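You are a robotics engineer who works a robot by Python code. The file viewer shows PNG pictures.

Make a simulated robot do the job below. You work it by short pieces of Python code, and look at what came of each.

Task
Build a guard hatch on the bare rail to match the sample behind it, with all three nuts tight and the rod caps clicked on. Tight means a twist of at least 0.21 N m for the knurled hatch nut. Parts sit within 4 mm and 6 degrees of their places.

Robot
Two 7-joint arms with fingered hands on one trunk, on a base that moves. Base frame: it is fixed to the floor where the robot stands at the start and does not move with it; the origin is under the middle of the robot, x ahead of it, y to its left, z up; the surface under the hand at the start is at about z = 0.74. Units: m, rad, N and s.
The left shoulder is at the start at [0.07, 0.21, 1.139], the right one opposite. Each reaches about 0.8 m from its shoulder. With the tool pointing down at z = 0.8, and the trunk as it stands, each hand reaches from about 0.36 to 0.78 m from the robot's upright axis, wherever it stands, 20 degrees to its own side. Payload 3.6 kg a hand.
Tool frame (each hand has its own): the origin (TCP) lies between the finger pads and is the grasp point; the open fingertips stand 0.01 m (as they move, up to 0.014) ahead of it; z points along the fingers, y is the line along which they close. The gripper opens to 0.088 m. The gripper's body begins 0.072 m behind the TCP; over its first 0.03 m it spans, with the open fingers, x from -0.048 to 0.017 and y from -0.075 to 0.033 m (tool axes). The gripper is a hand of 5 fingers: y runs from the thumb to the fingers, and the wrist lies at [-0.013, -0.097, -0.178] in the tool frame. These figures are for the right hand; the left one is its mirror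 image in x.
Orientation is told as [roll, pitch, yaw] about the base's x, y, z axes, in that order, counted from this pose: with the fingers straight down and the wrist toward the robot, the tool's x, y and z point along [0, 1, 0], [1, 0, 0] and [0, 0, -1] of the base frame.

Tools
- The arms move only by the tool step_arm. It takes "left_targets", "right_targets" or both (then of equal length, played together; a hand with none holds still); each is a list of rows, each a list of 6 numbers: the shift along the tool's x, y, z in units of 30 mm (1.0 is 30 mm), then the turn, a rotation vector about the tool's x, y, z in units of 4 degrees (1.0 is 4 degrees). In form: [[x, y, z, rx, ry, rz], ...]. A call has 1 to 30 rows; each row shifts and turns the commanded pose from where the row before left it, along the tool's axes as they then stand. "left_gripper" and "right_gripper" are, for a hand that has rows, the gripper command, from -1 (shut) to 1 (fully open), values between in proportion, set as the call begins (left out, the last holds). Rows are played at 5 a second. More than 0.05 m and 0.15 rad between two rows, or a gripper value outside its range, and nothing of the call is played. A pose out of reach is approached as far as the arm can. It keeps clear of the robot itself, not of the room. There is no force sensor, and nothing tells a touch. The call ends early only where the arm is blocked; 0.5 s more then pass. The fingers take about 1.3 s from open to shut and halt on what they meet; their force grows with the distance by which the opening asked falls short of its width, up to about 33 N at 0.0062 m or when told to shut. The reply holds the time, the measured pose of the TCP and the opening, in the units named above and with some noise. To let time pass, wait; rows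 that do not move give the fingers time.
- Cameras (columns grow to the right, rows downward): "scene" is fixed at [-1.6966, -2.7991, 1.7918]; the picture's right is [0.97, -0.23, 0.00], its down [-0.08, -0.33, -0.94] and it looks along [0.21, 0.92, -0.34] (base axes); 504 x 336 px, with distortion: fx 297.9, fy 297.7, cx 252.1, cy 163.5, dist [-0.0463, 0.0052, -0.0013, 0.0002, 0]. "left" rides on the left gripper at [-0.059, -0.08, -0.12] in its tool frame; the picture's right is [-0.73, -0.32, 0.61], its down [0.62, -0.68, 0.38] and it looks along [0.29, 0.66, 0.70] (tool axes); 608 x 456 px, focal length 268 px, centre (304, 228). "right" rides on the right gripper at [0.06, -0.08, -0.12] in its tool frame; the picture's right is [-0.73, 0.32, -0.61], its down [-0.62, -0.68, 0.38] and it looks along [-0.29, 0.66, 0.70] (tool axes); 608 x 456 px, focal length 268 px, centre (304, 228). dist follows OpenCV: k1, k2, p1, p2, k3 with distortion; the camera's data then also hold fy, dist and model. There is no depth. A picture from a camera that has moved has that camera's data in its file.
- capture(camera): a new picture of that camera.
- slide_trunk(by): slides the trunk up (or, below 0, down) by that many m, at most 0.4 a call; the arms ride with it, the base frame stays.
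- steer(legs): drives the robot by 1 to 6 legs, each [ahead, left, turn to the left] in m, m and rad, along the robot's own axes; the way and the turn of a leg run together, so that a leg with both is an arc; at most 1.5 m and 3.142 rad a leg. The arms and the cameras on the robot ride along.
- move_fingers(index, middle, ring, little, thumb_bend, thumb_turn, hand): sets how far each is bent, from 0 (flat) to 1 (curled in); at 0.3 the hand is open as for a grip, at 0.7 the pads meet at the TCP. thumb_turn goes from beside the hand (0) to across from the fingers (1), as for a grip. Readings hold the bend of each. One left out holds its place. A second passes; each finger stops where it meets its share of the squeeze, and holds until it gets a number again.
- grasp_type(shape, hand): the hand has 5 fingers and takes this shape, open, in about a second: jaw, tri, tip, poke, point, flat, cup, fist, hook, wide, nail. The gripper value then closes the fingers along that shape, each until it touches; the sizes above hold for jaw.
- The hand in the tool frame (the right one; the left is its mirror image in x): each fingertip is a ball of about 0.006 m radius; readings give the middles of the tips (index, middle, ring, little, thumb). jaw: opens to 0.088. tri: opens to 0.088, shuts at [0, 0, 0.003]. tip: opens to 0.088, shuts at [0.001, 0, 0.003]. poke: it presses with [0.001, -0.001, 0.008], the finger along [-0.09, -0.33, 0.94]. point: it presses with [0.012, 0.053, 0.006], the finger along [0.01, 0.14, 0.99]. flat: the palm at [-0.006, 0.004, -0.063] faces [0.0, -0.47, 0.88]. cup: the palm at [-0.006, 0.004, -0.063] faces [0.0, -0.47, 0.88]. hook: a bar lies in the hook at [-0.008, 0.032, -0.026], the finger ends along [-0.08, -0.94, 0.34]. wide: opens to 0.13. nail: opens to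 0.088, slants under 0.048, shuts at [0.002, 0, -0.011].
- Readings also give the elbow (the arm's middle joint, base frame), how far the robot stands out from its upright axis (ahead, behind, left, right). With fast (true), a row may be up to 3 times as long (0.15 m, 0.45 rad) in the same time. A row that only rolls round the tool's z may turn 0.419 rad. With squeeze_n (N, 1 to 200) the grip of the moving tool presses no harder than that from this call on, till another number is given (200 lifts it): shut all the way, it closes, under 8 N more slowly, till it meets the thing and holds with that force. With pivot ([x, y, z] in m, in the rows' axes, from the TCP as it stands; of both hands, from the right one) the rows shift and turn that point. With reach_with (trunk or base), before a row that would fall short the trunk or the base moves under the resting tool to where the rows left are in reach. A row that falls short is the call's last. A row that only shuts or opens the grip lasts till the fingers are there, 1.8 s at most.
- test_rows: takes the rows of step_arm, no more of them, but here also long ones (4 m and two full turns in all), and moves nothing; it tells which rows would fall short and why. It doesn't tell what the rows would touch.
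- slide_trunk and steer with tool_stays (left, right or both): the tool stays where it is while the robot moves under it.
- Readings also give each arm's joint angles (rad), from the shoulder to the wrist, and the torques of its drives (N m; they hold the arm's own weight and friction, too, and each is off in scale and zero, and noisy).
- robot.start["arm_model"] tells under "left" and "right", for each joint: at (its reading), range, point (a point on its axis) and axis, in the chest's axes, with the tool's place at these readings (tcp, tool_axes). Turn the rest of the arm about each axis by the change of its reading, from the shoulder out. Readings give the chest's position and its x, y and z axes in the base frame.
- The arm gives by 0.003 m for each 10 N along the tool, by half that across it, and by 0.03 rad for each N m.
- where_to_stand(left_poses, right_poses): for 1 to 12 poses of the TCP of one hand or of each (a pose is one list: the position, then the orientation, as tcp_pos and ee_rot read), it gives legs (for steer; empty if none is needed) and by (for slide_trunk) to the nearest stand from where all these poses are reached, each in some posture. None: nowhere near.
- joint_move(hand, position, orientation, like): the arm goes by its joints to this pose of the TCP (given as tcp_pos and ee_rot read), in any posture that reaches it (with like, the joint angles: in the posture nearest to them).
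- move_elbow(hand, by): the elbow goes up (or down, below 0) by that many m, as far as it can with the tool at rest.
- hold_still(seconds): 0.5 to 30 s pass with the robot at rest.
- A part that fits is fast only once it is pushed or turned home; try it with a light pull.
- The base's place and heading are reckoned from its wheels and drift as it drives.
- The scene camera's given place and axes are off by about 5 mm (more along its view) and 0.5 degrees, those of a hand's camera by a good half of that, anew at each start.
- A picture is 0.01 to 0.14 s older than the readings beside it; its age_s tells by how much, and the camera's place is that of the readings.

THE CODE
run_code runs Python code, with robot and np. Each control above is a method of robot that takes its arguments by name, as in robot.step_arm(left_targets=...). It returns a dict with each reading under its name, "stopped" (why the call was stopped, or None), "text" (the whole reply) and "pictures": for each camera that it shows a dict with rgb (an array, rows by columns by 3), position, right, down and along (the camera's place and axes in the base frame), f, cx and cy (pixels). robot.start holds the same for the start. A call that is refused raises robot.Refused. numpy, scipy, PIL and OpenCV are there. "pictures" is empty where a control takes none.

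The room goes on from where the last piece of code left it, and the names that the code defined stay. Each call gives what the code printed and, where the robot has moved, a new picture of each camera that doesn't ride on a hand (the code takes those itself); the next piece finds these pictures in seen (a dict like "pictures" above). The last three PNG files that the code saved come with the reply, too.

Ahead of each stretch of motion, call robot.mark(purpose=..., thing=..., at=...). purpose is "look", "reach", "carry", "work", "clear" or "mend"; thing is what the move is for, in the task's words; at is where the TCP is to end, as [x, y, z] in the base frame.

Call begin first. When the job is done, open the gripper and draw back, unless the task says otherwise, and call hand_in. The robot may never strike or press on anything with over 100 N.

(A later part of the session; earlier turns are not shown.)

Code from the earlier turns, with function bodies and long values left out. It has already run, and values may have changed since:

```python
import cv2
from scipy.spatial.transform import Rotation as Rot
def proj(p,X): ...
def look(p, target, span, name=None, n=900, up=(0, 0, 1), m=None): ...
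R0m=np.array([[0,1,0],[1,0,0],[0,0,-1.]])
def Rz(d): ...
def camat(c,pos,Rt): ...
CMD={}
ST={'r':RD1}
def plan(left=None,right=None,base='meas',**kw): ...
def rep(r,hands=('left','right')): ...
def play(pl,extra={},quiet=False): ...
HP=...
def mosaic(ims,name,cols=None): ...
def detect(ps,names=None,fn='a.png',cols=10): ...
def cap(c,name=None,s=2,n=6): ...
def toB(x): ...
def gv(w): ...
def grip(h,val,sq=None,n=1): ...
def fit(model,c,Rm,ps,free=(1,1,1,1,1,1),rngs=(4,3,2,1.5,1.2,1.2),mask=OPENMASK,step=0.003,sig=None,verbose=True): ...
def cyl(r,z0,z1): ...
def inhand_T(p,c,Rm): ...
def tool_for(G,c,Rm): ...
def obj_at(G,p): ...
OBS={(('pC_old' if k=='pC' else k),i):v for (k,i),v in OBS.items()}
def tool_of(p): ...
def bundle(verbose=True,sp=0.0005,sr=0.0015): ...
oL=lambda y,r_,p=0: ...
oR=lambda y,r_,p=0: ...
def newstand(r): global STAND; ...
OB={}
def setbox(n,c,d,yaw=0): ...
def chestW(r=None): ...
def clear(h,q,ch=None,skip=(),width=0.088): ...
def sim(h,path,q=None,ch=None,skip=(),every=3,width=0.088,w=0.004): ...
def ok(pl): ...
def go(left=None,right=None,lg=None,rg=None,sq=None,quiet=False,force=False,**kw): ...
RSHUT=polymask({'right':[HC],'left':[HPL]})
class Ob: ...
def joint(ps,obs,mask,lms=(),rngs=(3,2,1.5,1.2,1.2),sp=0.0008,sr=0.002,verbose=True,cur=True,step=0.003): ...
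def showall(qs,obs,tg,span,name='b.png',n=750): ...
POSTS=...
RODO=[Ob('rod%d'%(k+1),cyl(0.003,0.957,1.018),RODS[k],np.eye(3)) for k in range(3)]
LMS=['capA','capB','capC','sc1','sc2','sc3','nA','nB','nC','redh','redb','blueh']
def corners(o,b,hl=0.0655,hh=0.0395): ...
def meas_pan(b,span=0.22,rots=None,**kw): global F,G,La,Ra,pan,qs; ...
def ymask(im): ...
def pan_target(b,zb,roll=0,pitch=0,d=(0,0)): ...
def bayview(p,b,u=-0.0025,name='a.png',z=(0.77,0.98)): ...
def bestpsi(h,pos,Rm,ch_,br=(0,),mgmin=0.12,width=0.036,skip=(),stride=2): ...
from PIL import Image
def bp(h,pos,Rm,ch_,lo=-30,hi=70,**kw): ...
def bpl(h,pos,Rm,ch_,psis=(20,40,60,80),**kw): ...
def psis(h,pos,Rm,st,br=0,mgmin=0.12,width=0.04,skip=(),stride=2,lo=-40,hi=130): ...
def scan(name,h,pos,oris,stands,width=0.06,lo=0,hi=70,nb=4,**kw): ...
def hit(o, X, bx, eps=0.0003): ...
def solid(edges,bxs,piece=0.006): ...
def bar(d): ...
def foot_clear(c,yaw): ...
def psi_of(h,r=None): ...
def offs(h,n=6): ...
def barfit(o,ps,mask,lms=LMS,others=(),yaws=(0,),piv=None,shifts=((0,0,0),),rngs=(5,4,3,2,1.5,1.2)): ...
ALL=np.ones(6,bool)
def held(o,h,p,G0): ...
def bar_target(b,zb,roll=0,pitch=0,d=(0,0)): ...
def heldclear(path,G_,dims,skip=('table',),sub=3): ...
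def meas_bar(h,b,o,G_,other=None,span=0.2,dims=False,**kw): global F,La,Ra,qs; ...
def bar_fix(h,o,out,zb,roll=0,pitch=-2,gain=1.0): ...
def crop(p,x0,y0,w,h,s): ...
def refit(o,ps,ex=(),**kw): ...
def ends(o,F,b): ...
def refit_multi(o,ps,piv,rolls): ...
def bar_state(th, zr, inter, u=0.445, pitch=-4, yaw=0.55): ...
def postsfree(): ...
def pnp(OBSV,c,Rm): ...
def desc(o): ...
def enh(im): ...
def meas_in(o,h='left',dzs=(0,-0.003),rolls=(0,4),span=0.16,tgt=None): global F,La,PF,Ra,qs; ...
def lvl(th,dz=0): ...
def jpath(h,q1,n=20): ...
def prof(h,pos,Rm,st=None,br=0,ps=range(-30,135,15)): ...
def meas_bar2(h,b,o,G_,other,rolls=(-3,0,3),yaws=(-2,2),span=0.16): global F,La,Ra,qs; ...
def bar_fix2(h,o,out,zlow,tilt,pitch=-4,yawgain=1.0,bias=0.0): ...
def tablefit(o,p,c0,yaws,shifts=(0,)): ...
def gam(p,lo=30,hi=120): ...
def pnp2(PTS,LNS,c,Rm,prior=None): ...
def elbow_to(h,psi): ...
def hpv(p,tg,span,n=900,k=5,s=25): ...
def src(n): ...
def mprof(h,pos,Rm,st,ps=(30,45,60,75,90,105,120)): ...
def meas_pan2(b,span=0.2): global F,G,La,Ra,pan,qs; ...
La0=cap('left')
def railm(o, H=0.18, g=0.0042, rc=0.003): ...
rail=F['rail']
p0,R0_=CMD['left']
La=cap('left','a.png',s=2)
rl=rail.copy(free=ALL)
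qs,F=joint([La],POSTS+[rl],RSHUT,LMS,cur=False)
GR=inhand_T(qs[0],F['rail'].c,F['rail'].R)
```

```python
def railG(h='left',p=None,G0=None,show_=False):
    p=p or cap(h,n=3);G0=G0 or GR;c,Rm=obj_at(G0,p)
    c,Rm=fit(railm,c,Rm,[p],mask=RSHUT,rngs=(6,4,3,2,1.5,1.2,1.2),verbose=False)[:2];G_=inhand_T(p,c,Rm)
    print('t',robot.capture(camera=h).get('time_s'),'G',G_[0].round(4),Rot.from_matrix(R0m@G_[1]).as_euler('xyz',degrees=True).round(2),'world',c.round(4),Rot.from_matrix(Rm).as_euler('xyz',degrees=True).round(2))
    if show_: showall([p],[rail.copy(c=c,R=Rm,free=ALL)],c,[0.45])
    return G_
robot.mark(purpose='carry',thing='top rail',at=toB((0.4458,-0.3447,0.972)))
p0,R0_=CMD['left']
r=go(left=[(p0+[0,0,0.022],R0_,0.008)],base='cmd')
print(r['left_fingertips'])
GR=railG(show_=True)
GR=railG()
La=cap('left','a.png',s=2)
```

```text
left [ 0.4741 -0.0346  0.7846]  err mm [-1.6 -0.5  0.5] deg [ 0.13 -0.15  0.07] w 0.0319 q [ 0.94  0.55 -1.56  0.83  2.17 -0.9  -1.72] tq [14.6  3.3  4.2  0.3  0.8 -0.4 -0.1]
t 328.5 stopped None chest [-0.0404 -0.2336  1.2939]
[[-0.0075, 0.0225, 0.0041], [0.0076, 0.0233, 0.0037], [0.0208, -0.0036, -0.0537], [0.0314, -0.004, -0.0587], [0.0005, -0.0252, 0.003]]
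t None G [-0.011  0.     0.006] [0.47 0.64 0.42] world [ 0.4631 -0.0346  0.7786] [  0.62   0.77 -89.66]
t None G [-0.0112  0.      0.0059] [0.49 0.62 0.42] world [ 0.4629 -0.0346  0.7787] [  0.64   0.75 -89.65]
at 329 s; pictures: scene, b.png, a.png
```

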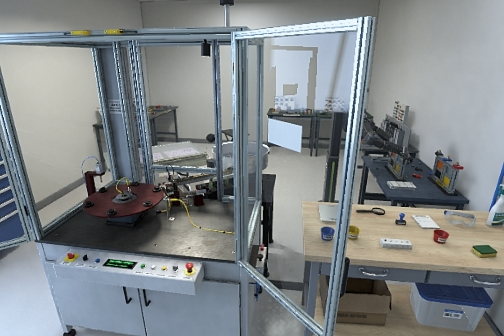

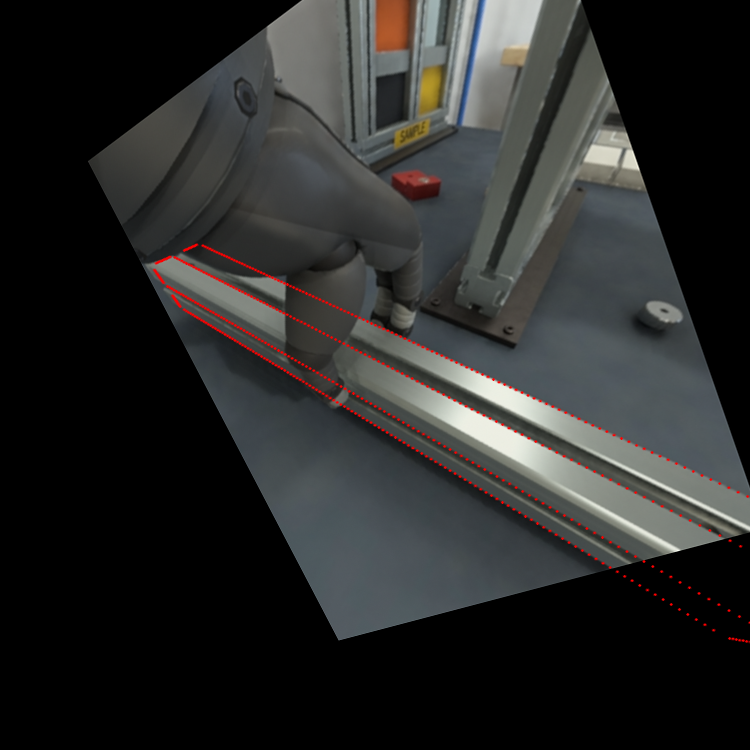

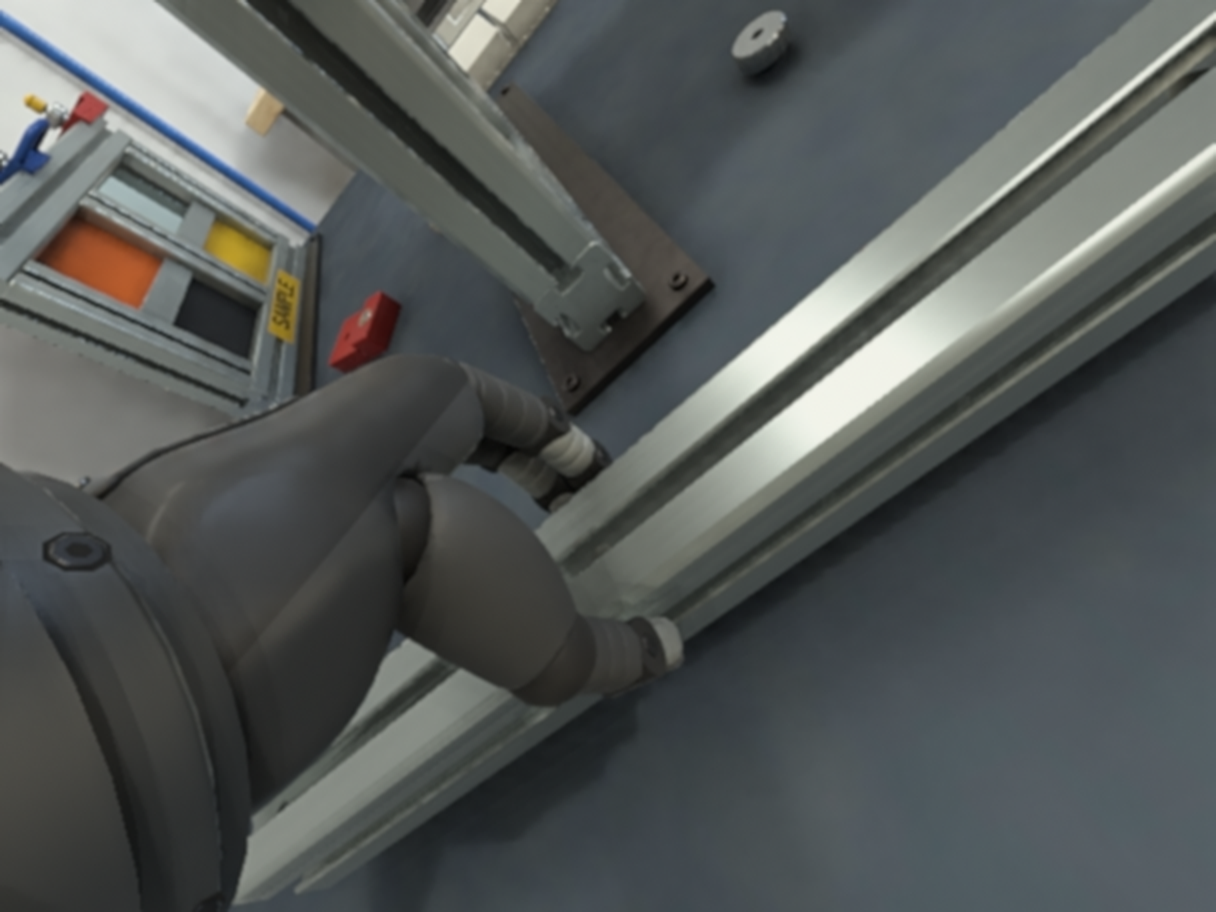

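```python
OB.pop('toprail',None)
GR=(np.array([-0.001,GR[0][1],GR[0][2]]),GR[1])
def railG(h='left',p=None,show_=False):
    p=p or cap(h,n=3);c,Rm=obj_at(GR,p)
    o=rail.copy(c=c,R=Rm,free=ALL,sig=(.002,.002,.002,.05,.05,.05))
    m2=lambda oo:[s for s in railm(oo) if abs(s[0][1]-s[1][1])>0.1]
    o.mk=m2
    q_,F_=joint([p],[o],RSHUT,(),rngs=(6,4,3,2,1.5,1.2,1.2),sp=1e-5,sr=1e-5,verbose=False);c,Rm=F_['rail'].c,F_['rail'].R;G_=inhand_T(p,c,Rm)
    print('G',G_[0].round(4),Rot.from_matrix(R0m@G_[1]).as_euler('xyz',degrees=True).round(2),'world',c.round(4),Rot.from_matrix(Rm).as_euler('xyz',degrees=True).round(2))
    if show_: showall([p],[rail.copy(c=c,R=Rm,free=ALL)],c,[0.45])
    return G_
GR=railG()
r=robot.slide_trunk(by=0.108);CMD.clear();rep(r);print(r['left_fingertips'])
GR=railG(show_=True);print(psi_of('left'))
st=tuple(chestW()[0])
for pos,y in [((0.476,-0.035,0.95),-90),((0.48,-0.05,1.03),-70),((0.48,-0.12,1.065),-45),((0.465,-0.24,1.07),-18),((0.4458,-0.3447,1.06),0.6)]:
    print(pos,y,mprof('left',pos,oL(y,0,0),st),'| back',mprof('left',pos,oL(y,0,0),(st[0]-0.05,st[1],st[2])))
```

```text
G [-0.001  -0.0002  0.0057] [0.55 0.52 0.46] world [ 0.4731 -0.0344  0.779 ] [  0.71   0.65 -89.62]
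left [ 0.4762 -0.0335  0.8927]  w 0.0308 q [ 0.94  0.55 -1.56  0.82  2.17 -0.91 -1.73] tq [14.7  3.9  3.6  0.7  0.7 -0.3 -0. ]
right [ 0.4328 -0.6165  1.0408]  w 0.0338 q [ 0.18  1.21 -0.5   1.47  2.12 -0.74 -1.  ] tq [ 6.4 11.9  6.7  1.9  0.4 -0.   0.3]
t 330.4 stopped None chest [-0.0394 -0.2342  1.404 ]
[[-0.0075, 0.0225, 0.0041], [0.007, 0.0218, 0.004], [0.0208, -0.0036, -0.0537], [0.0314, -0.004, -0.0587], [0.0005, -0.0252, 0.003]]
G [-0.001  -0.0001  0.0063] [1.67 0.27 0.2 ] world [ 0.4752 -0.0334  0.8864] [  1.86   0.34 -89.84]
(0, 96, 0.51)
(0.476, -0.035, 0.95) -90 -0.09  0.05  0.19  0.34  0.45  0.58  0.26 | back -0.01  0.08  0.17  0.26  0.33  0.40  0.17
(0.48, -0.05, 1.03) -70 -0.07  0.10  0.29  0.48  0.63  0.72  0.33 | back -0.02  0.13  0.29  0.46  0.58  0.71  0.33
(0.48, -0.12, 1.065) -45  0.03  0.18  0.35  0.53  0.67  0.62  0.28 | back  0.09  0.23  0.39  0.57  0.70  0.66  0.33
(0.465, -0.24, 1.07) -18 -0.05  0.00  0.08  0.18  0.28  0.41  0.34 | back  0.04  0.09  0.18  0.28  0.38  0.51  0.36
(0.4458, -0.3447, 1.06) 0.6 -0.19 -0.19 -0.14 -0.07  0.01  0.14  0.25 | back -0.07 -0.06 -0.02  0.05  0.13  0.25  0.24
at 330 s; pictures: scene, b.png
```

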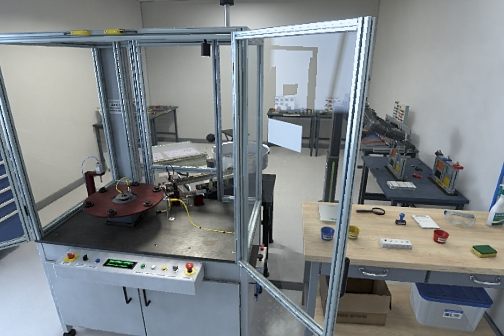

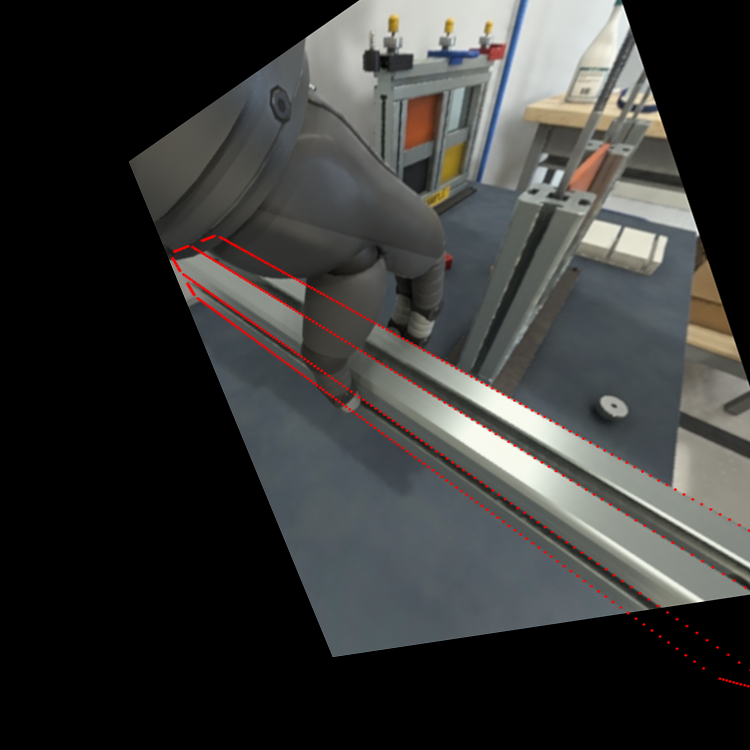

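```python
GR=railG()
def inview(c,p,X,mg=15):
    u_,v_=proj(p,X);d=(np.array(X)-p['position'])@p['along'];uu=u_ if c=='right' else 608-u_
    return d>0 and mg<u_<608-mg and mg<v_<456-mg and cv2.pointPolygonTest(HP.astype(np.float32),(float(uu),float(v_)),True)<-8
need=[(0.4446,-0.185,1.024),(0.4458,-0.345,1.024),(0.447,-0.505,1.024),(0.467,-0.525,1.075),(0.427,-0.525,1.075),(0.447,-0.505,0.9485),(0.425,-0.165,1.07)]
out=[]
for st in [tuple(chestW()[0]),(-0.09,-0.234,1.404)]:
  res=[]
  for camp in [(0.40,-0.66,1.0),(0.41,-0.68,1.02),(0.40,-0.66,1.03)]:
    for y in range(0,91,15):
      for ro in range(0,71,10):
        for pi in range(0,61,10):
            Rt=oR(y,ro,pi);p=camat('right',np.zeros(3),Rt);pos=np.array(camp)-p['position'];p=camat('right',pos,Rt)
            if not all(inview('right',p,X) for X in need): continue
            b=psis('right',pos,Rt,st,stride=3,width=0.034,mgmin=0.25,lo=20,hi=100)
            b=[x for x in b if x[0]>0.03]
            if b:
                m=max(b,key=lambda x:x[2]);res.append((m[2],m[0],m[1],camp,(y,ro,pi),pos.round(3).tolist(),m[3]))
  res.sort(reverse=True);print(st,len(res))
  for x in res[:12]: print('  ',x)
```

```text
G [-0.001  -0.0001  0.0062] [1.71 0.15 0.22] world [ 0.4752 -0.0334  0.8864] [  1.91   0.22 -89.82]
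(np.float64(-0.03721527563365873), np.float64(-0.23307516304817721), np.float64(1.4040406496296483)) 0
(-0.09, -0.234, 1.404) 0
at 330 s; pictures: none, as the robot has not moved
```

```python
st=tuple(chestW()[0])
need=[(0.4446,-0.185,1.024),(0.4458,-0.345,1.024),(0.447,-0.505,1.024),(0.467,-0.525,1.07),(0.427,-0.525,1.07),(0.425,-0.165,1.06)]
for camp in [(0.40,-0.66,1.02),(0.36,-0.64,1.02),(0.30,-0.60,1.02),(0.28,-0.55,1.02),(0.40,-0.66,1.06),(0.36,-0.64,1.06),(0.42,-0.66,1.10)]:
    res=[];nv=0
    for y in range(-15,106,15):
      for ro in range(-20,71,10):
        for pi in range(-10,71,10):
            Rt=oR(y,ro,pi);p=camat('right',np.zeros(3),Rt);pos=np.array(camp)-p['position'];p=camat('right',pos,Rt)
            if not all(inview('right',p,X) for X in need): continue
            nv+=1
            b=psis('right',pos,Rt,st,stride=4,width=0.034,mgmin=0.15,lo=0,hi=115)
            b=[x for x in b if x[0]>0.02]
            if b:
                m=max(b,key=lambda x:x[2]);res.append((m[2],m[0],m[1],(y,ro,pi),pos.round(3).tolist(),m[3]))
    res.sort(reverse=True);print(camp,nv,len(res))
    for x in res[:4]: print('  ',x)
```

```text
(0.4, -0.66, 1.02) 100 1
   (0.22, 0.024, 92, (90, -20, 20), [0.497, -0.554, 0.96], ('post3', 'fing'))
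(0.36, -0.64, 1.02) 62 2
   (0.19, 0.054, 68, (60, -10, 50), [0.496, -0.564, 1.011], ('rod3', 'fing'))
   (0.19, 0.034, 80, (60, 0, 40), [0.481, -0.55, 0.978], ('rod3', 'fing'))
(0.3, -0.6, 1.02) 21 1
   (0.15, 0.021, 92, (45, 40, 30), [0.372, -0.483, 0.946], ('post3', 'kn'))
(0.28, -0.55, 1.02) 7 3
   (0.41, 0.022, 72, (30, 40, 30), [0.38, -0.456, 0.946], ('post3', 'kn'))
   (0.17, 0.046, 52, (75, -20, 70), [0.404, -0.465, 1.062], ('rod3', 'thumb'))
   (0.16, 0.023, 60, (15, 70, 30), [0.369, -0.43, 0.975], ('post3', 'kn'))
(0.4, -0.66, 1.06) 120 4
   (0.41, 0.042, 92, (90, -20, 10), [0.497, -0.566, 0.982], ('post3', 'fing'))
   (0.26, 0.023, 92, (90, -10, 10), [0.48, -0.564, 0.967], ('post3', 'fing'))
   (0.17, 0.081, 64, (75, -20, 40), [0.525, -0.569, 1.039], ('rod3', 'fing'))
   (0.16, 0.059, 76, (75, -10, 30), [0.509, -0.562, 1.005], ('rod3', 'fing'))
(0.36, -0.64, 1.06) 63 14
   (0.32, 0.049, 76, (30, 30, 30), [0.473, -0.565, 0.983], ('rod3', 'fing'))
   (0.31, 0.053, 72, (45, 10, 40), [0.488, -0.565, 1.012], ('rod3', 'fing'))
   (0.26, 0.067, 56, (60, -10, 50), [0.496, -0.564, 1.051], ('rod3', 'fing'))
   (0.26, 0.035, 68, (60, 0, 40), [0.481, -0.55, 1.018], ('rod3', 'fing'))
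(0.42, -0.66, 1.1) 132 10
   (0.43, 0.042, 112, (105, -10, -10), [0.482, -0.583, 0.979], ('post3', 'fing'))
   (0.41, 0.063, 96, (90, -20, 10), [0.517, -0.566, 1.022], ('rod3', 'fing'))
   (0.26, 0.061, 88, (90, -20, 20), [0.517, -0.554, 1.04], ('rod3', 'fing'))
   (0.25, 0.048, 96, (90, -10, 10), [0.5, -0.564, 1.007], ('rod3', 'fing'))
at 330 s; pictures: none, as the robot has not moved
```

```python
st=(-0.085,-0.355,1.404)
need=[(0.4446,-0.185,1.024),(0.4458,-0.345,1.024),(0.447,-0.505,1.024),(0.467,-0.525,1.08),(0.427,-0.525,1.08),(0.425,-0.165,1.07),(0.447,-0.505,0.95)]
for camp in [(0.40,-0.68,1.02),(0.39,-0.68,1.05),(0.42,-0.68,1.08),(0.445,-0.69,1.12)]:
    res=[];nv=0
    for y in range(15,106,10):
      for ro in range(-20,61,10):
        for pi in range(-10,61,10):
            Rt=oR(y,ro,pi);p=camat('right',np.zeros(3),Rt);pos=np.array(camp)-p['position'];p=camat('right',pos,Rt)
            if not all(inview('right',p,X) for X in need): continue
            nv+=1
            b=psis('right',pos,Rt,st,stride=4,width=0.034,mgmin=0.15,lo=0,hi=115)
            b=[x for x in b if x[0]>0.02]
            if b:
                m=max(b,key=lambda x:x[2]);res.append((m[2],m[0],m[1],(y,ro,pi),pos.round(3).tolist(),m[3]))
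    res.sort(reverse=True);print(camp,nv,len(res))
    for x in res[:6]: print('  ',x)
```

```text
(0.4, -0.68, 1.02) 89 3
   (0.44, 0.028, 84, (95, -20, 10), [0.489, -0.578, 0.942], ('post3', 'fing'))
   (0.31, 0.024, 84, (95, -20, 20), [0.488, -0.566, 0.96], ('post3', 'fing'))
   (0.28, 0.055, 72, (85, -20, 30), [0.507, -0.574, 0.979], ('post3', 'fing'))
(0.39, -0.68, 1.05) 106 20
   (0.5, 0.059, 80, (85, -20, 20), [0.496, -0.583, 0.99], ('post3', 'fing'))
   (0.49, 0.036, 92, (95, -20, 10), [0.479, -0.578, 0.972], ('post3', 'fing'))
   (0.38, 0.083, 56, (75, -20, 40), [0.515, -0.589, 1.029], ('rod3', 'fing'))
   (0.38, 0.028, 92, (95, -10, 10), [0.461, -0.577, 0.957], ('post3', 'fing'))
   (0.37, 0.055, 68, (85, -20, 30), [0.497, -0.574, 1.009], ('rod3', 'fing'))
   (0.36, 0.065, 68, (75, -10, 30), [0.499, -0.582, 0.995], ('rod3', 'fing'))
(0.42, -0.68, 1.08) 119 16
   (0.57, 0.053, 100, (105, -20, -10), [0.498, -0.596, 0.975], ('post3', 'fing'))
   (0.49, 0.051, 112, (105, -10, -10), [0.482, -0.603, 0.959], ('post3', 'fing'))
   (0.45, 0.048, 104, (105, -20, 0), [0.494, -0.579, 0.987], ('post3', 'fing'))
   (0.4, 0.062, 80, (95, -20, 10), [0.509, -0.578, 1.002], ('rod3', 'fing'))
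   (0.35, 0.04, 104, (105, -10, 0), [0.477, -0.583, 0.971], ('post3', 'fing'))
   (0.34, 0.081, 72, (85, -20, 30), [0.527, -0.574, 1.039], ('rod3', 'fing'))
(0.445, -0.69, 1.12) 132 11
   (0.53, 0.087, 108, (105, -20, -10), [0.523, -0.606, 1.015], ('rod3', 'fing'))
   (0.37, 0.076, 96, (105, -20, 0), [0.519, -0.589, 1.027], ('rod3', 'fing'))
   (0.36, 0.091, 88, (95, -20, 10), [0.534, -0.588, 1.042], ('rod3', 'fing'))
   (0.36, 0.082, 108, (105, -10, -10), [0.507, -0.613, 0.999], ('post3', 'fing'))
   (0.28, 0.124, 80, (75, -10, 30), [0.554, -0.592, 1.065], ('rod3', 'fing'))
   (0.27, 0.122, 80, (85, -20, 30), [0.552, -0.584, 1.079], ('rod3', 'fing'))
at 330 s; pictures: none, as the robot has not moved
```

```python
RBOX=(0.04,0.36,0.04)
def Rxd(a): return Rot.from_euler('x',a,degrees=True).as_matrix()
def Ryd(a): return Rot.from_euler('y',a,degrees=True).as_matrix()
def rail_t(c,yaw,tilt=0,pitch=0): return tool_for(GR,np.array(c,float),Rz(yaw)@Rxd(tilt)@Ryd(pitch))
wl=[rail_t((0.478,-0.036,0.97),-85,0),rail_t((0.488,-0.05,1.06),-65,-1),rail_t((0.492,-0.10,1.085),-42,-2)]
pl=plan(left=wl,v=0.04,w=0.10,smooth=0.025);print(len(pl['left']),ok(pl))
ql=sim('left',pl['left'],every=3,width=0.035);heldclear(pl['left'],GR,RBOX)
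DB=np.array([-0.045,-0.12,0]);ch=chestW();qr=np.array(ST['r']['right_joint angles'])
for t in (0,0.5,1):
    c2=(ch[0]+DB*t,ch[1]);print(t,clear('right',qr,c2,width=0.034)[0],clear('left',ql,c2,width=0.04)[0])
heldclear([(pl['left'][-1][0]+DB*t,pl['left'][-1][1]) for t in np.linspace(0,1,5)],GR,RBOX)
```

```text
13 True
0 [ 0.476 -0.034  0.893] q [ 0.92  0.55 -1.52  0.82  2.13 -0.92 -1.72] err 0.000 elbow [0.25 0.11 1.24] (0.102, 'post1', 'fing')
3 [ 0.479 -0.037  0.972] q [ 1.02  0.72 -1.48  1.17  2.   -0.92 -1.37] err 0.000 elbow [0.24 0.16 1.27] (0.102, 'post1', 'fing')
6 [ 0.487 -0.047  1.045] q [ 1.12  0.86 -1.48  1.47  1.82 -0.81 -0.84] err 0.000 elbow [0.23 0.19 1.31] (0.114, 'rod1', 'fing')
9 [ 0.491 -0.074  1.078] q [ 1.22  0.89 -1.55  1.65  1.53 -0.71 -0.25] err 0.000 elbow [0.23 0.2  1.33] (0.108, 'rod1', 'fing')
12 [ 0.493 -0.099  1.091] q [ 1.24  0.86 -1.57  1.75  1.23 -0.72  0.24] err 0.000 elbow [0.24 0.19 1.33] (0.102, 'rod1', 'fing')
worst [((0.1, 'fing', 2), 'post1'), ((0.102, 'fing', 11), 'rod1'), ((0.136, 'fing', 2), 'pan_o2'), ((0.141, 'fing', 0), 'pan_k')]
held [((0.0404, 10.333333333333334), 'rod1'), ((0.0957, 4.666666666666667), 'post1'), ((0.1117, 10.0), 'pan_o2'), ((0.1192, 12.0), 'rod2')]
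0 (0.086, 'rod3', 'fing') (0.102, 'rod1', 'fing')
0.5 (0.146, 'rod3', 'fing') (0.07, 'rod1', 'fing')
1 (0.209, 'rod3', 'fing') (0.062, 'rod1', 'thumb')
held [((0.0392, 4.0), 'rod1'), ((0.0728, 4.0), 'rod2'), ((0.1101, 4.0), 'pan_o2'), ((0.1152, 4.0), 'post1')]
at 330 s; pictures: scene
```

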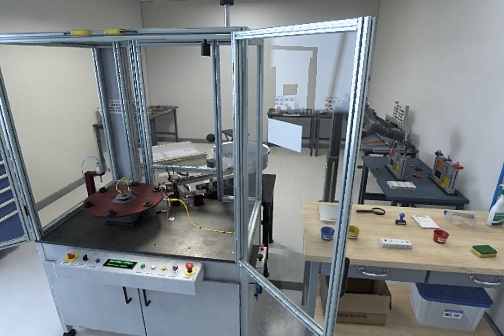

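```python
robot.mark(purpose='carry',thing='top rail',at=toB((0.4458,-0.3447,0.972)))
r=play(pl);print(r['left_fingertips'])
GR=railG(show_=True);print(psi_of('left'))
```

```text
left [ 0.4934 -0.0992  1.0916]  err mm [ 0.3 -0.2  0.5] deg [-0.35 -0.28 -0.32] w 0.0313 q [ 1.51  0.84 -1.91  1.76  1.3  -0.55  0.33] tq [13.4  2.   6.   0.3  0.1  1.3 -0. ]
t 333.9 stopped None chest [-0.0409 -0.2336  1.401 ]
[[-0.0069, 0.0217, 0.0034], [0.007, 0.0218, 0.004], [0.0208, -0.0036, -0.0537], [0.0314, -0.004, -0.0587], [0.0005, -0.0252, 0.003]]
G [-0.001  -0.0001  0.0063] [ 0.9  -0.01 -0.33] world [ 0.4924 -0.1002  1.0854] [ -2.88  -0.65 -42.87]
(0, 104, 0.63)
at 334 s; pictures: scene, b.png
```

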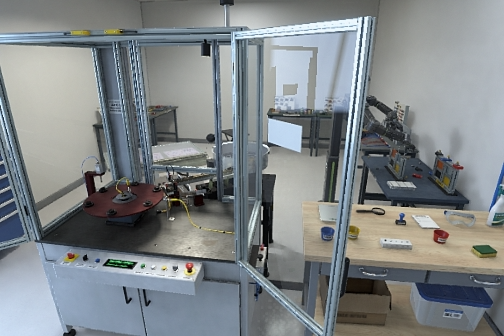

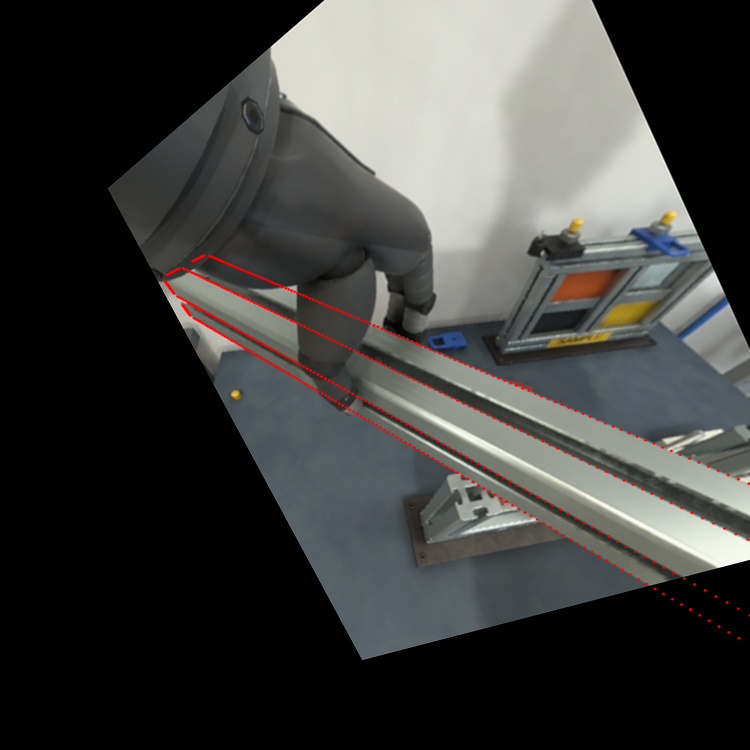

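```python
r=robot.steer(legs=[[-0.045,-0.12,0.0]]);print(r['stopped']);newstand(r);rep(r);print(r['left_fingertips'])
Ra=cap('right','b.png',s=2);La=cap('left','c.png',s=2)
GR=railG(p=La)
dd=detect([Ra,La],LMS)
```

```text
None
stand 5 [-0.0898 -0.3549  0.    ] 0.0037551306747922175
left [ 0.4484 -0.2211  1.0922]  w 0.0304 q [ 1.51  0.84 -1.91  1.76  1.3  -0.55  0.33] tq [14.6  1.8  6.2  0.4  0.1  1.2 -0.1]
right [ 0.3881 -0.7377  1.0405]  w 0.0338 q [ 0.18  1.22 -0.5   1.48  2.12 -0.74 -1.  ] tq [ 6.5 12.   6.6  1.7  0.4  0.   0.2]
t 336.2 stopped None chest [-0.0836 -0.3558  1.4004]
[[-0.0069, 0.0237, 0.0049], [0.0067, 0.0228, 0.0039], [0.0208, -0.0036, -0.0537], [0.0314, -0.004, -0.0587], [0.0005, -0.0252, 0.003]]
G [-0.001  -0.0001  0.0066] [0.99 0.43 0.26] world [ 0.4474 -0.2221  1.0857] [ -2.85   0.17 -42.32]
at 336 s; pictures: scene, b.png, c.png, a.png
```

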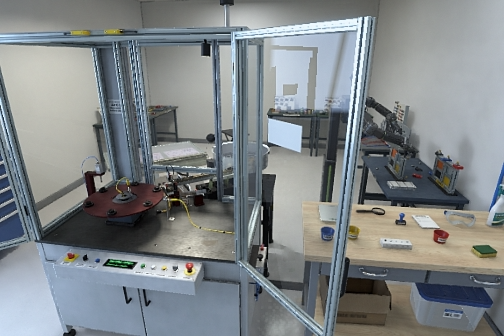

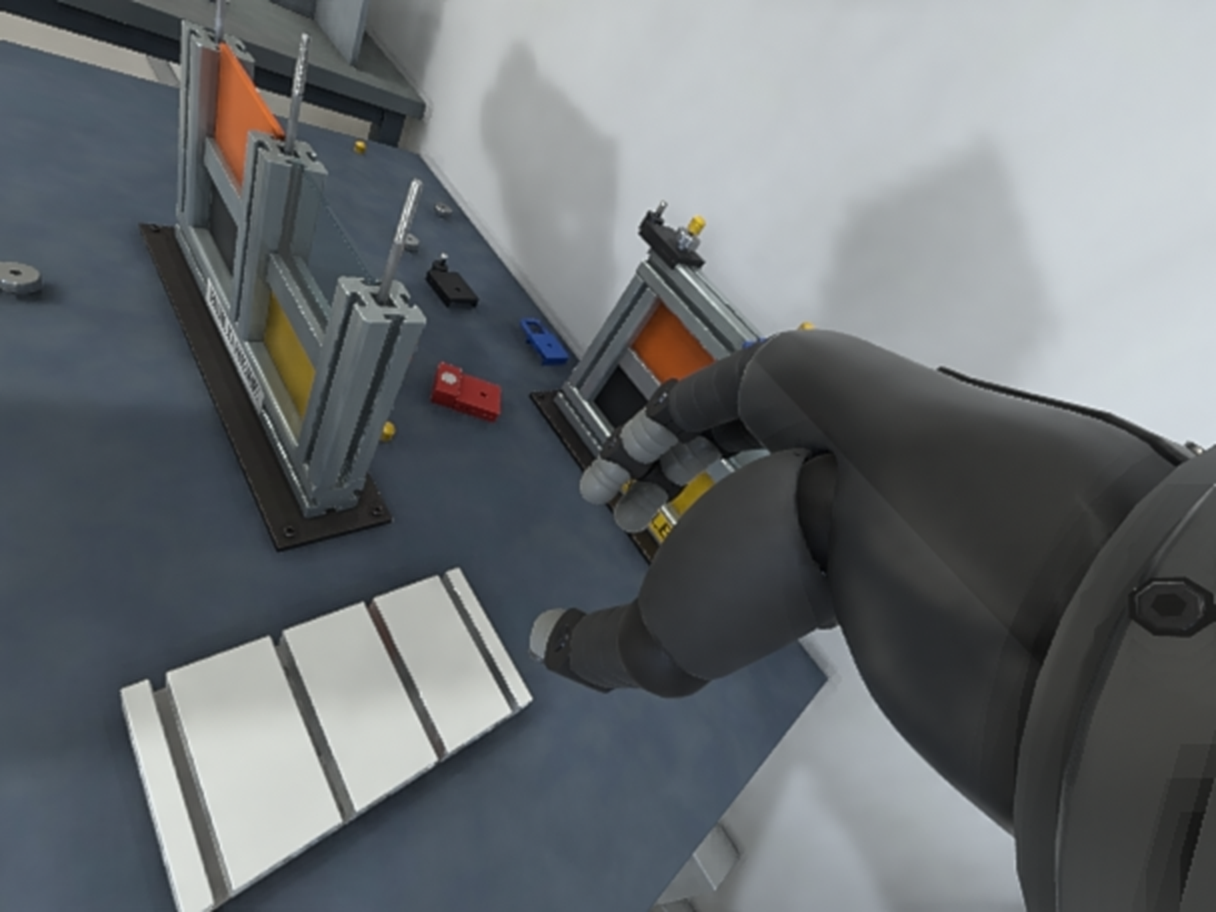

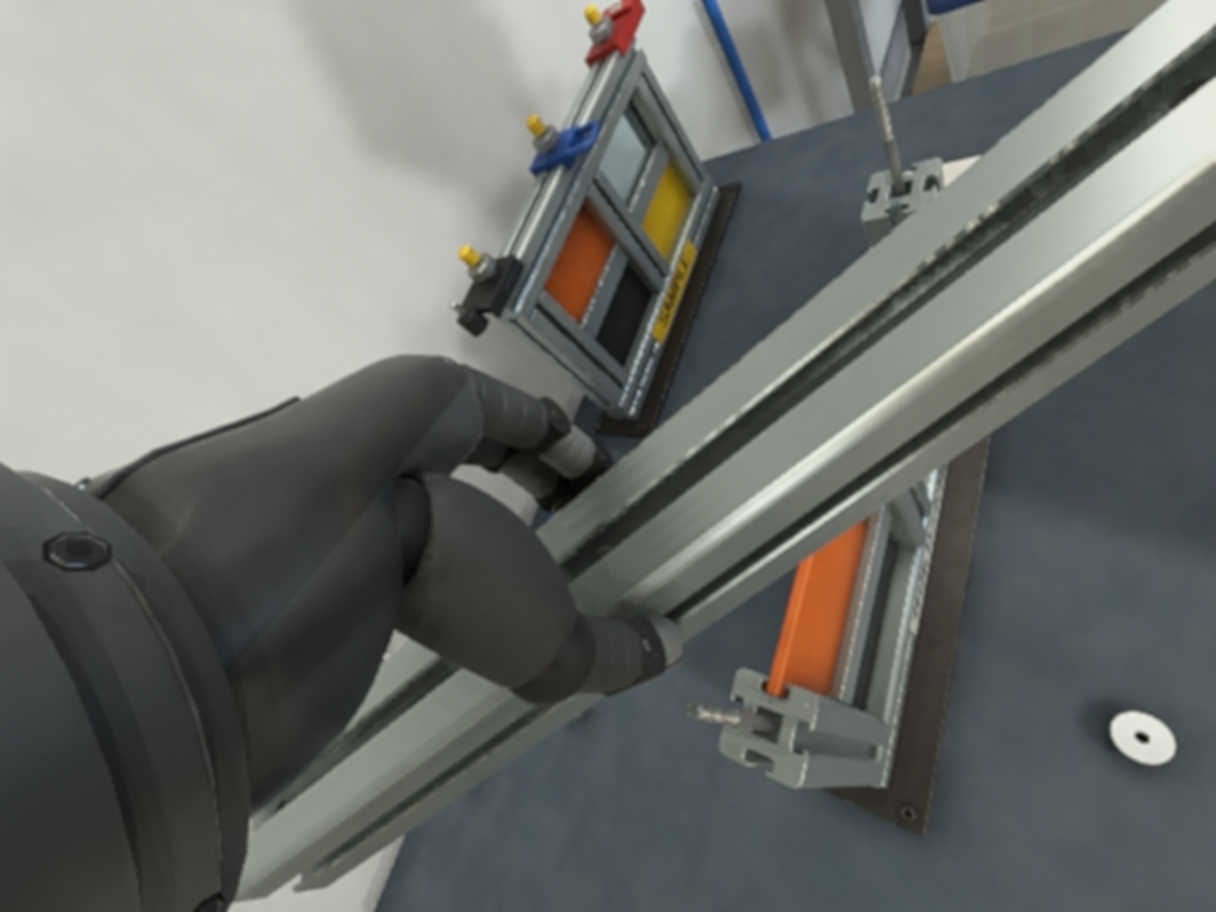

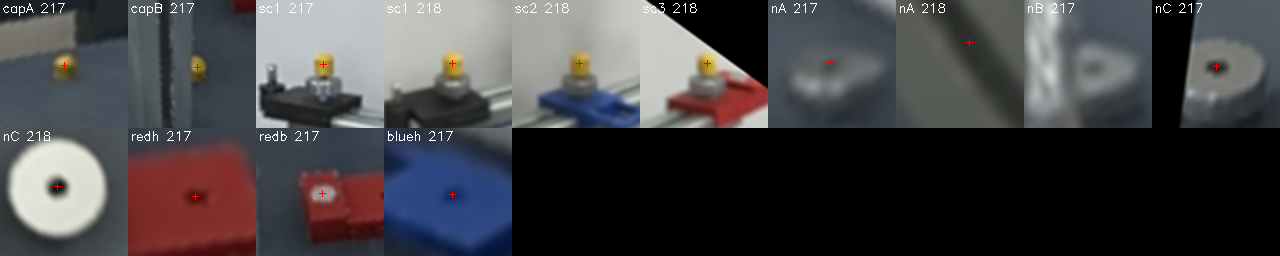

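```python
for k in [('capB',217),('nA',217),('nA',218),('nB',217)]: dd.pop(k,None)
OBS.update(dd);bundle()
RC=np.array([0.4458,-0.3450,0])
wl=[rail_t((0.446,-0.31,1.082),-10,-0.5),rail_t((0.4458,-0.345,1.060),0.45,0)]
OBSR=((0.497,-0.587,0.992),oR(82,-17,22))
wr=[((0.45,-0.66,1.02),oR(60,-3,17)),OBSR]
pl=plan(left=wl,right=wr,v=0.035,w=0.09,smooth=0.02);print(len(pl['left']),ok(pl))
ql=sim('left',pl['left'],every=4,width=0.035);heldclear(pl['left'],GR,RBOX);qr=sim('right',pl['right'],every=4,width=0.034)
setbox('railh',(0.4458,-0.345,1.02),(0.04,0.36,0.14));print(clear('right',qr,width=0.034)[:3]);OB.pop('railh')
```

```text
left [ 2.4 -3.1 -2.  -0.1  0.6  4.4] +- [0.8 0.7 0.7 1.1 1.3 1. ]
right [ 0.6  2.7  3.6  0.7 -4.5 -1.9] +- [0.5 0.7 0.7 0.9 1.  0.9]
stand 0 [-0.5 -5.2 -0.  -0.   0.1  4.6]
stand 2 [-0.5 -0.6 -0.1  0.   0.2 -1.6]
stand 3 [ 1.2  1.9 -0.1  0.2  0.1 -0.4]
stand 4 [ 2.2  1.1  0.   0.1 -0.  -0.2]
stand 5 [ 1.8  3.7  0.  -0.  -0.1  0.2]
rms px 0.09845038758181898 E std [0.2 0.2 0.3 0.9 0.9 0.8]
bad []
12 True
0 [ 0.448 -0.218  1.092] q [ 1.48  0.84 -1.87  1.75  1.31 -0.57  0.31] err 0.000 elbow [0.21 0.07 1.37] (0.063, 'rod1', 'thumb')
4 [ 0.447 -0.259  1.091] q [ 1.36  0.74 -1.72  1.83  0.87 -0.82  0.89] err 0.000 elbow [0.22 0.05 1.34] (0.083, 'rod1', 'thumb')
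8 [ 0.446 -0.31   1.086] q [ 1.29  0.54 -1.66  1.81  0.64 -1.16  1.34] err 0.000 elbow [ 0.25 -0.01  1.32] (0.061, 'rod2', 'fing')
11 [ 0.446 -0.344  1.067] q [ 1.26  0.38 -1.69  1.71  0.58 -1.3   1.55] err 0.000 elbow [ 0.27 -0.05  1.31] (0.039, 'rod2', 'fing')
worst [((0.039, 'fing', 11), 'rod2'), ((0.063, 'thumb', 0), 'rod1'), ((0.108, 'fing', 11), 'pan_o2'), ((0.11, 'fing', 11), 'pan_c')]
held [((0.0154, 11.0), 'rod1'), ((0.0154, 11.0), 'rod2'), ((0.0154, 11.0), 'rod3'), ((0.0856, 11.0), 'pan_o2')]
0 [ 0.388 -0.735  1.041] q [ 0.18  1.2  -0.48  1.47  2.11 -0.76 -1.  ] err 0.000 elbow [ 0.03 -0.84  1.28] (0.208, 'rod3', 'fing')
4 [ 0.427 -0.687  1.028] q [ 0.34  1.   -0.51  1.37  1.95 -0.88 -1.2 ] err 0.000 elbow [ 0.07 -0.81  1.24] (0.152, 'rod3', 'fing')
8 [ 0.473 -0.625  1.006] q [ 0.5   0.75 -0.55  1.15  1.89 -1.   -1.59] err 0.000 elbow [ 0.12 -0.76  1.21] (0.09, 'rod3', 'fing')
11 [ 0.497 -0.587  0.992] q [ 0.6   0.6  -0.56  0.94  1.9  -1.09 -1.87] err 0.000 elbow [ 0.16 -0.72  1.2 ] (0.063, 'post3', 'fing')
worst [((0.063, 'fing', 11), 'post3'), ((0.064, 'fing', 11), 'rod3'), ((0.092, 'fing', 11), 'pan_c'), ((0.142, 'fing', 11), 'cb_r')]
[(0.041, 'railh', 'fing'), (0.063, 'post3', 'fing'), (0.064, 'rod3', 'fing')]
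at 336 s; pictures: scene
```

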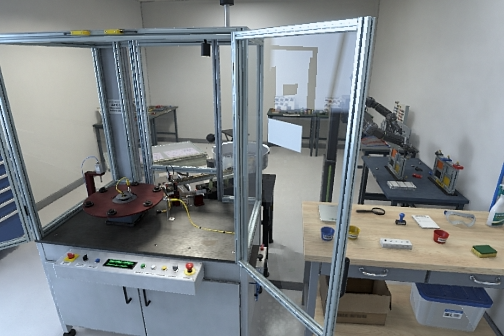

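```python
robot.mark(purpose='carry',thing='top rail',at=toB((0.4458,-0.3447,0.975)))
r=play(pl);print(r['left_fingertips'],psi_of('left'))
Ra=cap('right','a.png',s=2);La=cap('left','c.png',s=2)
GR=railG(p=La)
look(Ra,(0.446,-0.45,1.03),0.22,'b.png')
print(RODO)
```

```text
left [ 0.445  -0.3447  1.067 ]  err mm [-0.9 -0.8  0.4] deg [-0.25  0.05  0.24] w 0.032 q [ 1.3   0.38 -1.73  1.73  0.6  -1.28  1.59] tq [14.2  0.6  5.7  0.7 -0.6  0.  -0.1]
right [ 0.4982 -0.588   0.9937]  err mm [ 1.2 -1.   1.7] deg [-0.13  0.03  0.13] w 0.0338 q [ 0.6   0.61 -0.58  0.97  1.91 -1.08 -1.86] tq [12.2  5.1  4.3  3.2  0.5 -0.2  0.3]
t 339.0 stopped None chest [-0.0835 -0.3565  1.3988]
[[-0.0069, 0.0212, 0.0029], [0.0079, 0.0219, 0.0039], [0.0208, -0.0036, -0.0537], [0.0314, -0.004, -0.0587], [0.0005, -0.0252, 0.003]] (0, 88, 0.12)
G [-0.001  -0.0005  0.0067] [1.24 0.32 0.04] world [ 0.4445 -0.3458  1.0603] [ 0.   -0.06  0.47]
[rod1 [ 0.4446 -0.1854  0.    ] rpy [0. 0. 0.], rod2 [ 0.4461 -0.3445  0.    ] rpy [0. 0. 0.], rod3 [ 0.4474 -0.5052  0.    ] rpy [0. 0. 0.]]
at 339 s; pictures: scene, a.png, c.png, b.png
```

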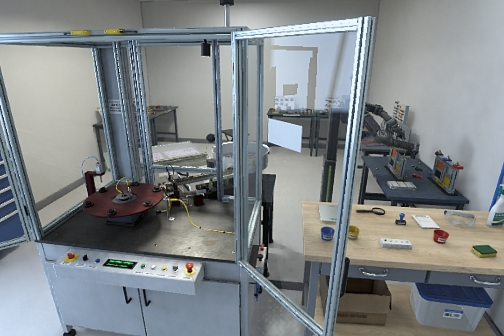

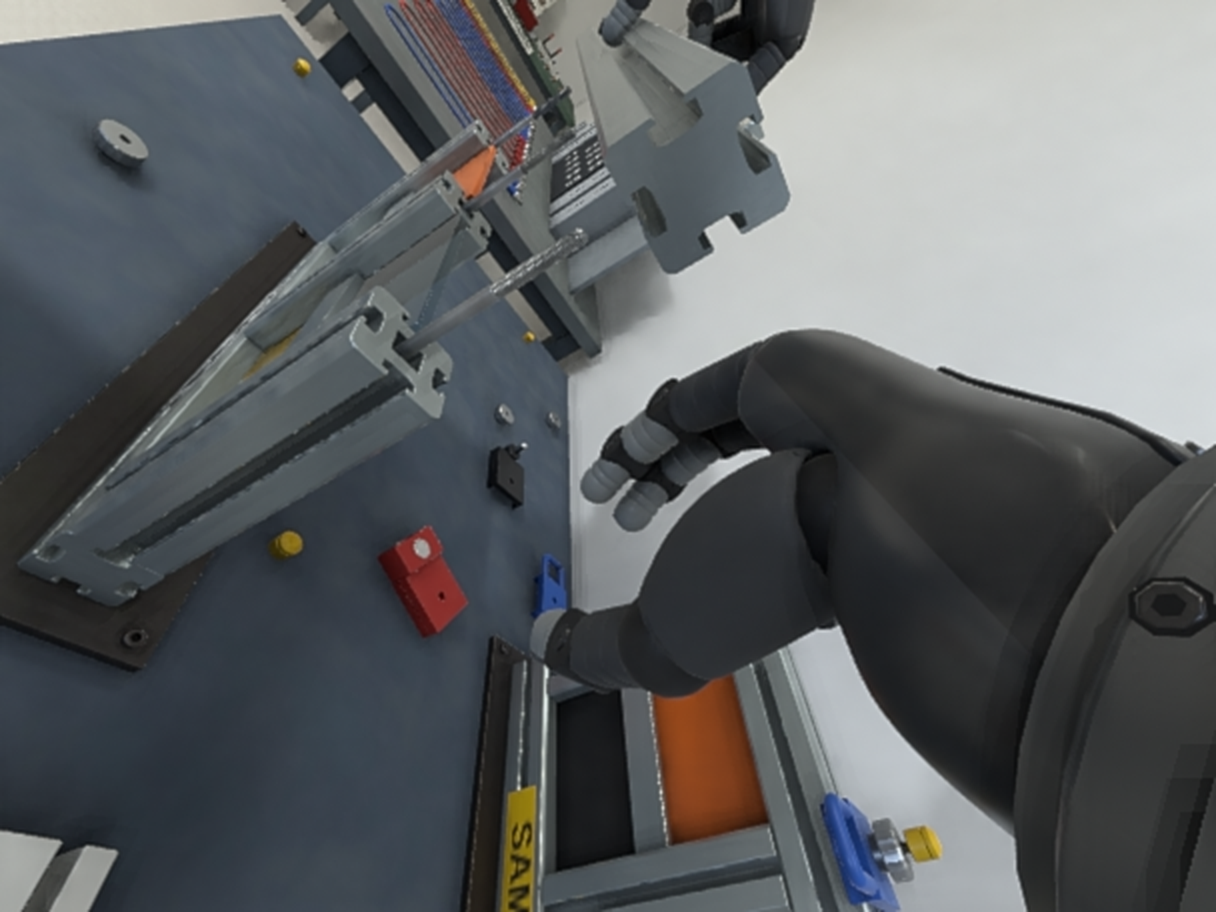

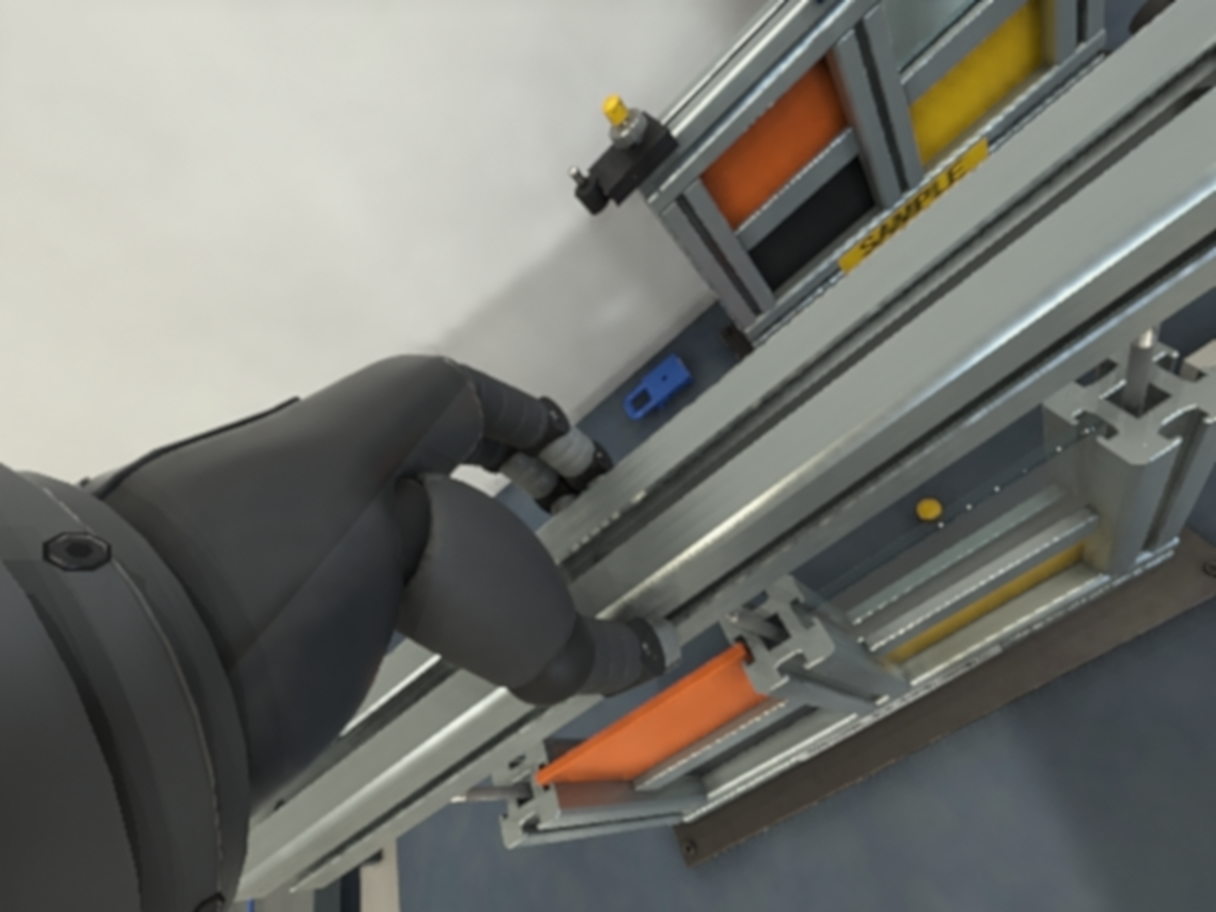

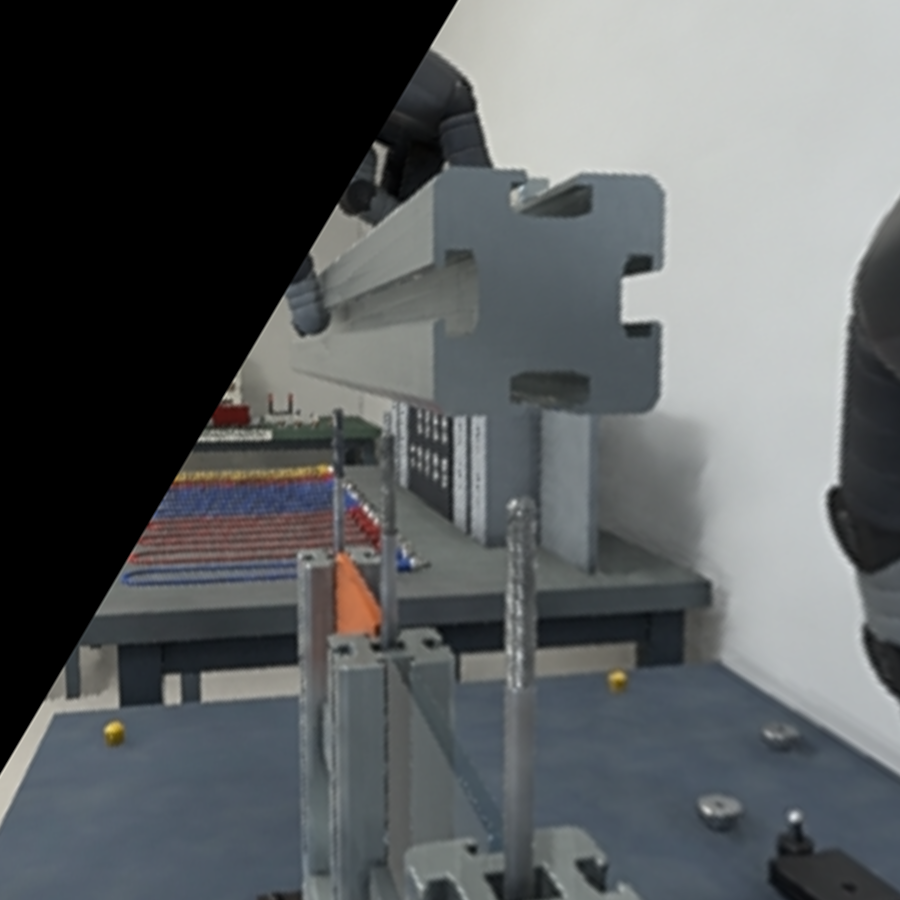

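```python
def railm2(o,H=0.18):
    S=railm(o,H,g=0.0044,rc=0.0035)
    for sgn in (1,-1):
        if o[1]*sgn>H+0.03:
            for k in range(4):
                Q=Rot.from_euler('y',90*k,degrees=True).as_matrix()
                S.append((Q@np.array((0.0128,sgn*H,-0.005)),Q@np.array((0.0128,sgn*H,0.005))))
    return S
rail=Ob('rail',railm2,rail.c,rail.R,free=ALL,occ=(0.04,0.36,0.04))
RODS2=[Ob('rod%d'%(i+1),cyl(0.003,0.951,1.020),RODO[i].c,np.eye(3),free=(1,1,0,0,0,0),sig=(.0004,.0005,1,1,1,1)) for i in range(3)]
def meas_rail(span=(0.2,0.5),rngs=(5,4,3,2,1.5,1.2,1.2),new=True):
    global Ra,La,qs,F,rail,GR
    if new: Ra=cap('right');La=cap('left')
    GR=railG(p=La);c,Rm=obj_at(GR,La);o=rail.copy(c=c,R=Rm,sig=(.003,.003,.003,.03,.03,.03))
    qs,F=joint([Ra,La],postsfree()+RODS2+[o],RSHUT,LMS,rngs=rngs,verbose=False);rail=F['rail'];GR=inhand_T(qs[1],rail.c,rail.R)
    print(rail,'G',GR[0].round(4))
    for i in range(3):
        X=rail.c+rail.R@[0,0.16*(1-i),-0.0128];rd=F['rod%d'%(i+1)].c;Xb=rail.c+rail.R@[0,0.16*(1-i),-0.02]
        print('  hole%d du %.1f dv %.1f | rail bottom z %.4f | rod'%(i+1,(X[0]-rd[0])*1e3,(X[1]-rd[1])*1e3,Xb[2]),rd[:2].round(4),F['post%d'%(i+1)])
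    ims=[]
    for q,tg,sp in((qs[0],rail.c+[0,-0.11,-0.025],span[0]),(qs[1],rail.c+[0,-0.03,-0.03],span[1])):
        showall([q],list(F.values()),tg,sp,name='b.png');ims.append(np.array(Image.open('b.png')))
    mosaic(ims,'b.png',2)
meas_rail(new=False)
```

```text
G [-0.001  -0.0006  0.0065] [1.38 0.31 0.11] world [ 0.4444 -0.3458  1.0604] [ 0.14 -0.07  0.55]
rail [ 0.444  -0.3451  1.0619] rpy [-0.02  0.24  0.65] G [-0.0007 -0.0011  0.0056]
  hole1 du -2.4 dv 0.2 | rail bottom z 1.0419 | rod [ 0.4445 -0.1853] post1 [ 0.4447 -0.1849  0.8685] rpy [ 0.54 -0.22  2.62]
  hole2 du -2.1 dv -0.3 | rail bottom z 1.0419 | rod [ 0.446  -0.3448] post2 [ 0.4453 -0.3452  0.8685] rpy [0.16 0.12 0.23]
  hole3 du -1.6 dv -0.0 | rail bottom z 1.0420 | rod [ 0.4474 -0.505 ] post3 [ 0.4477 -0.5063  0.8685] rpy [ 0.21 -0.1   2.32]
at 339 s; pictures: b.png
```

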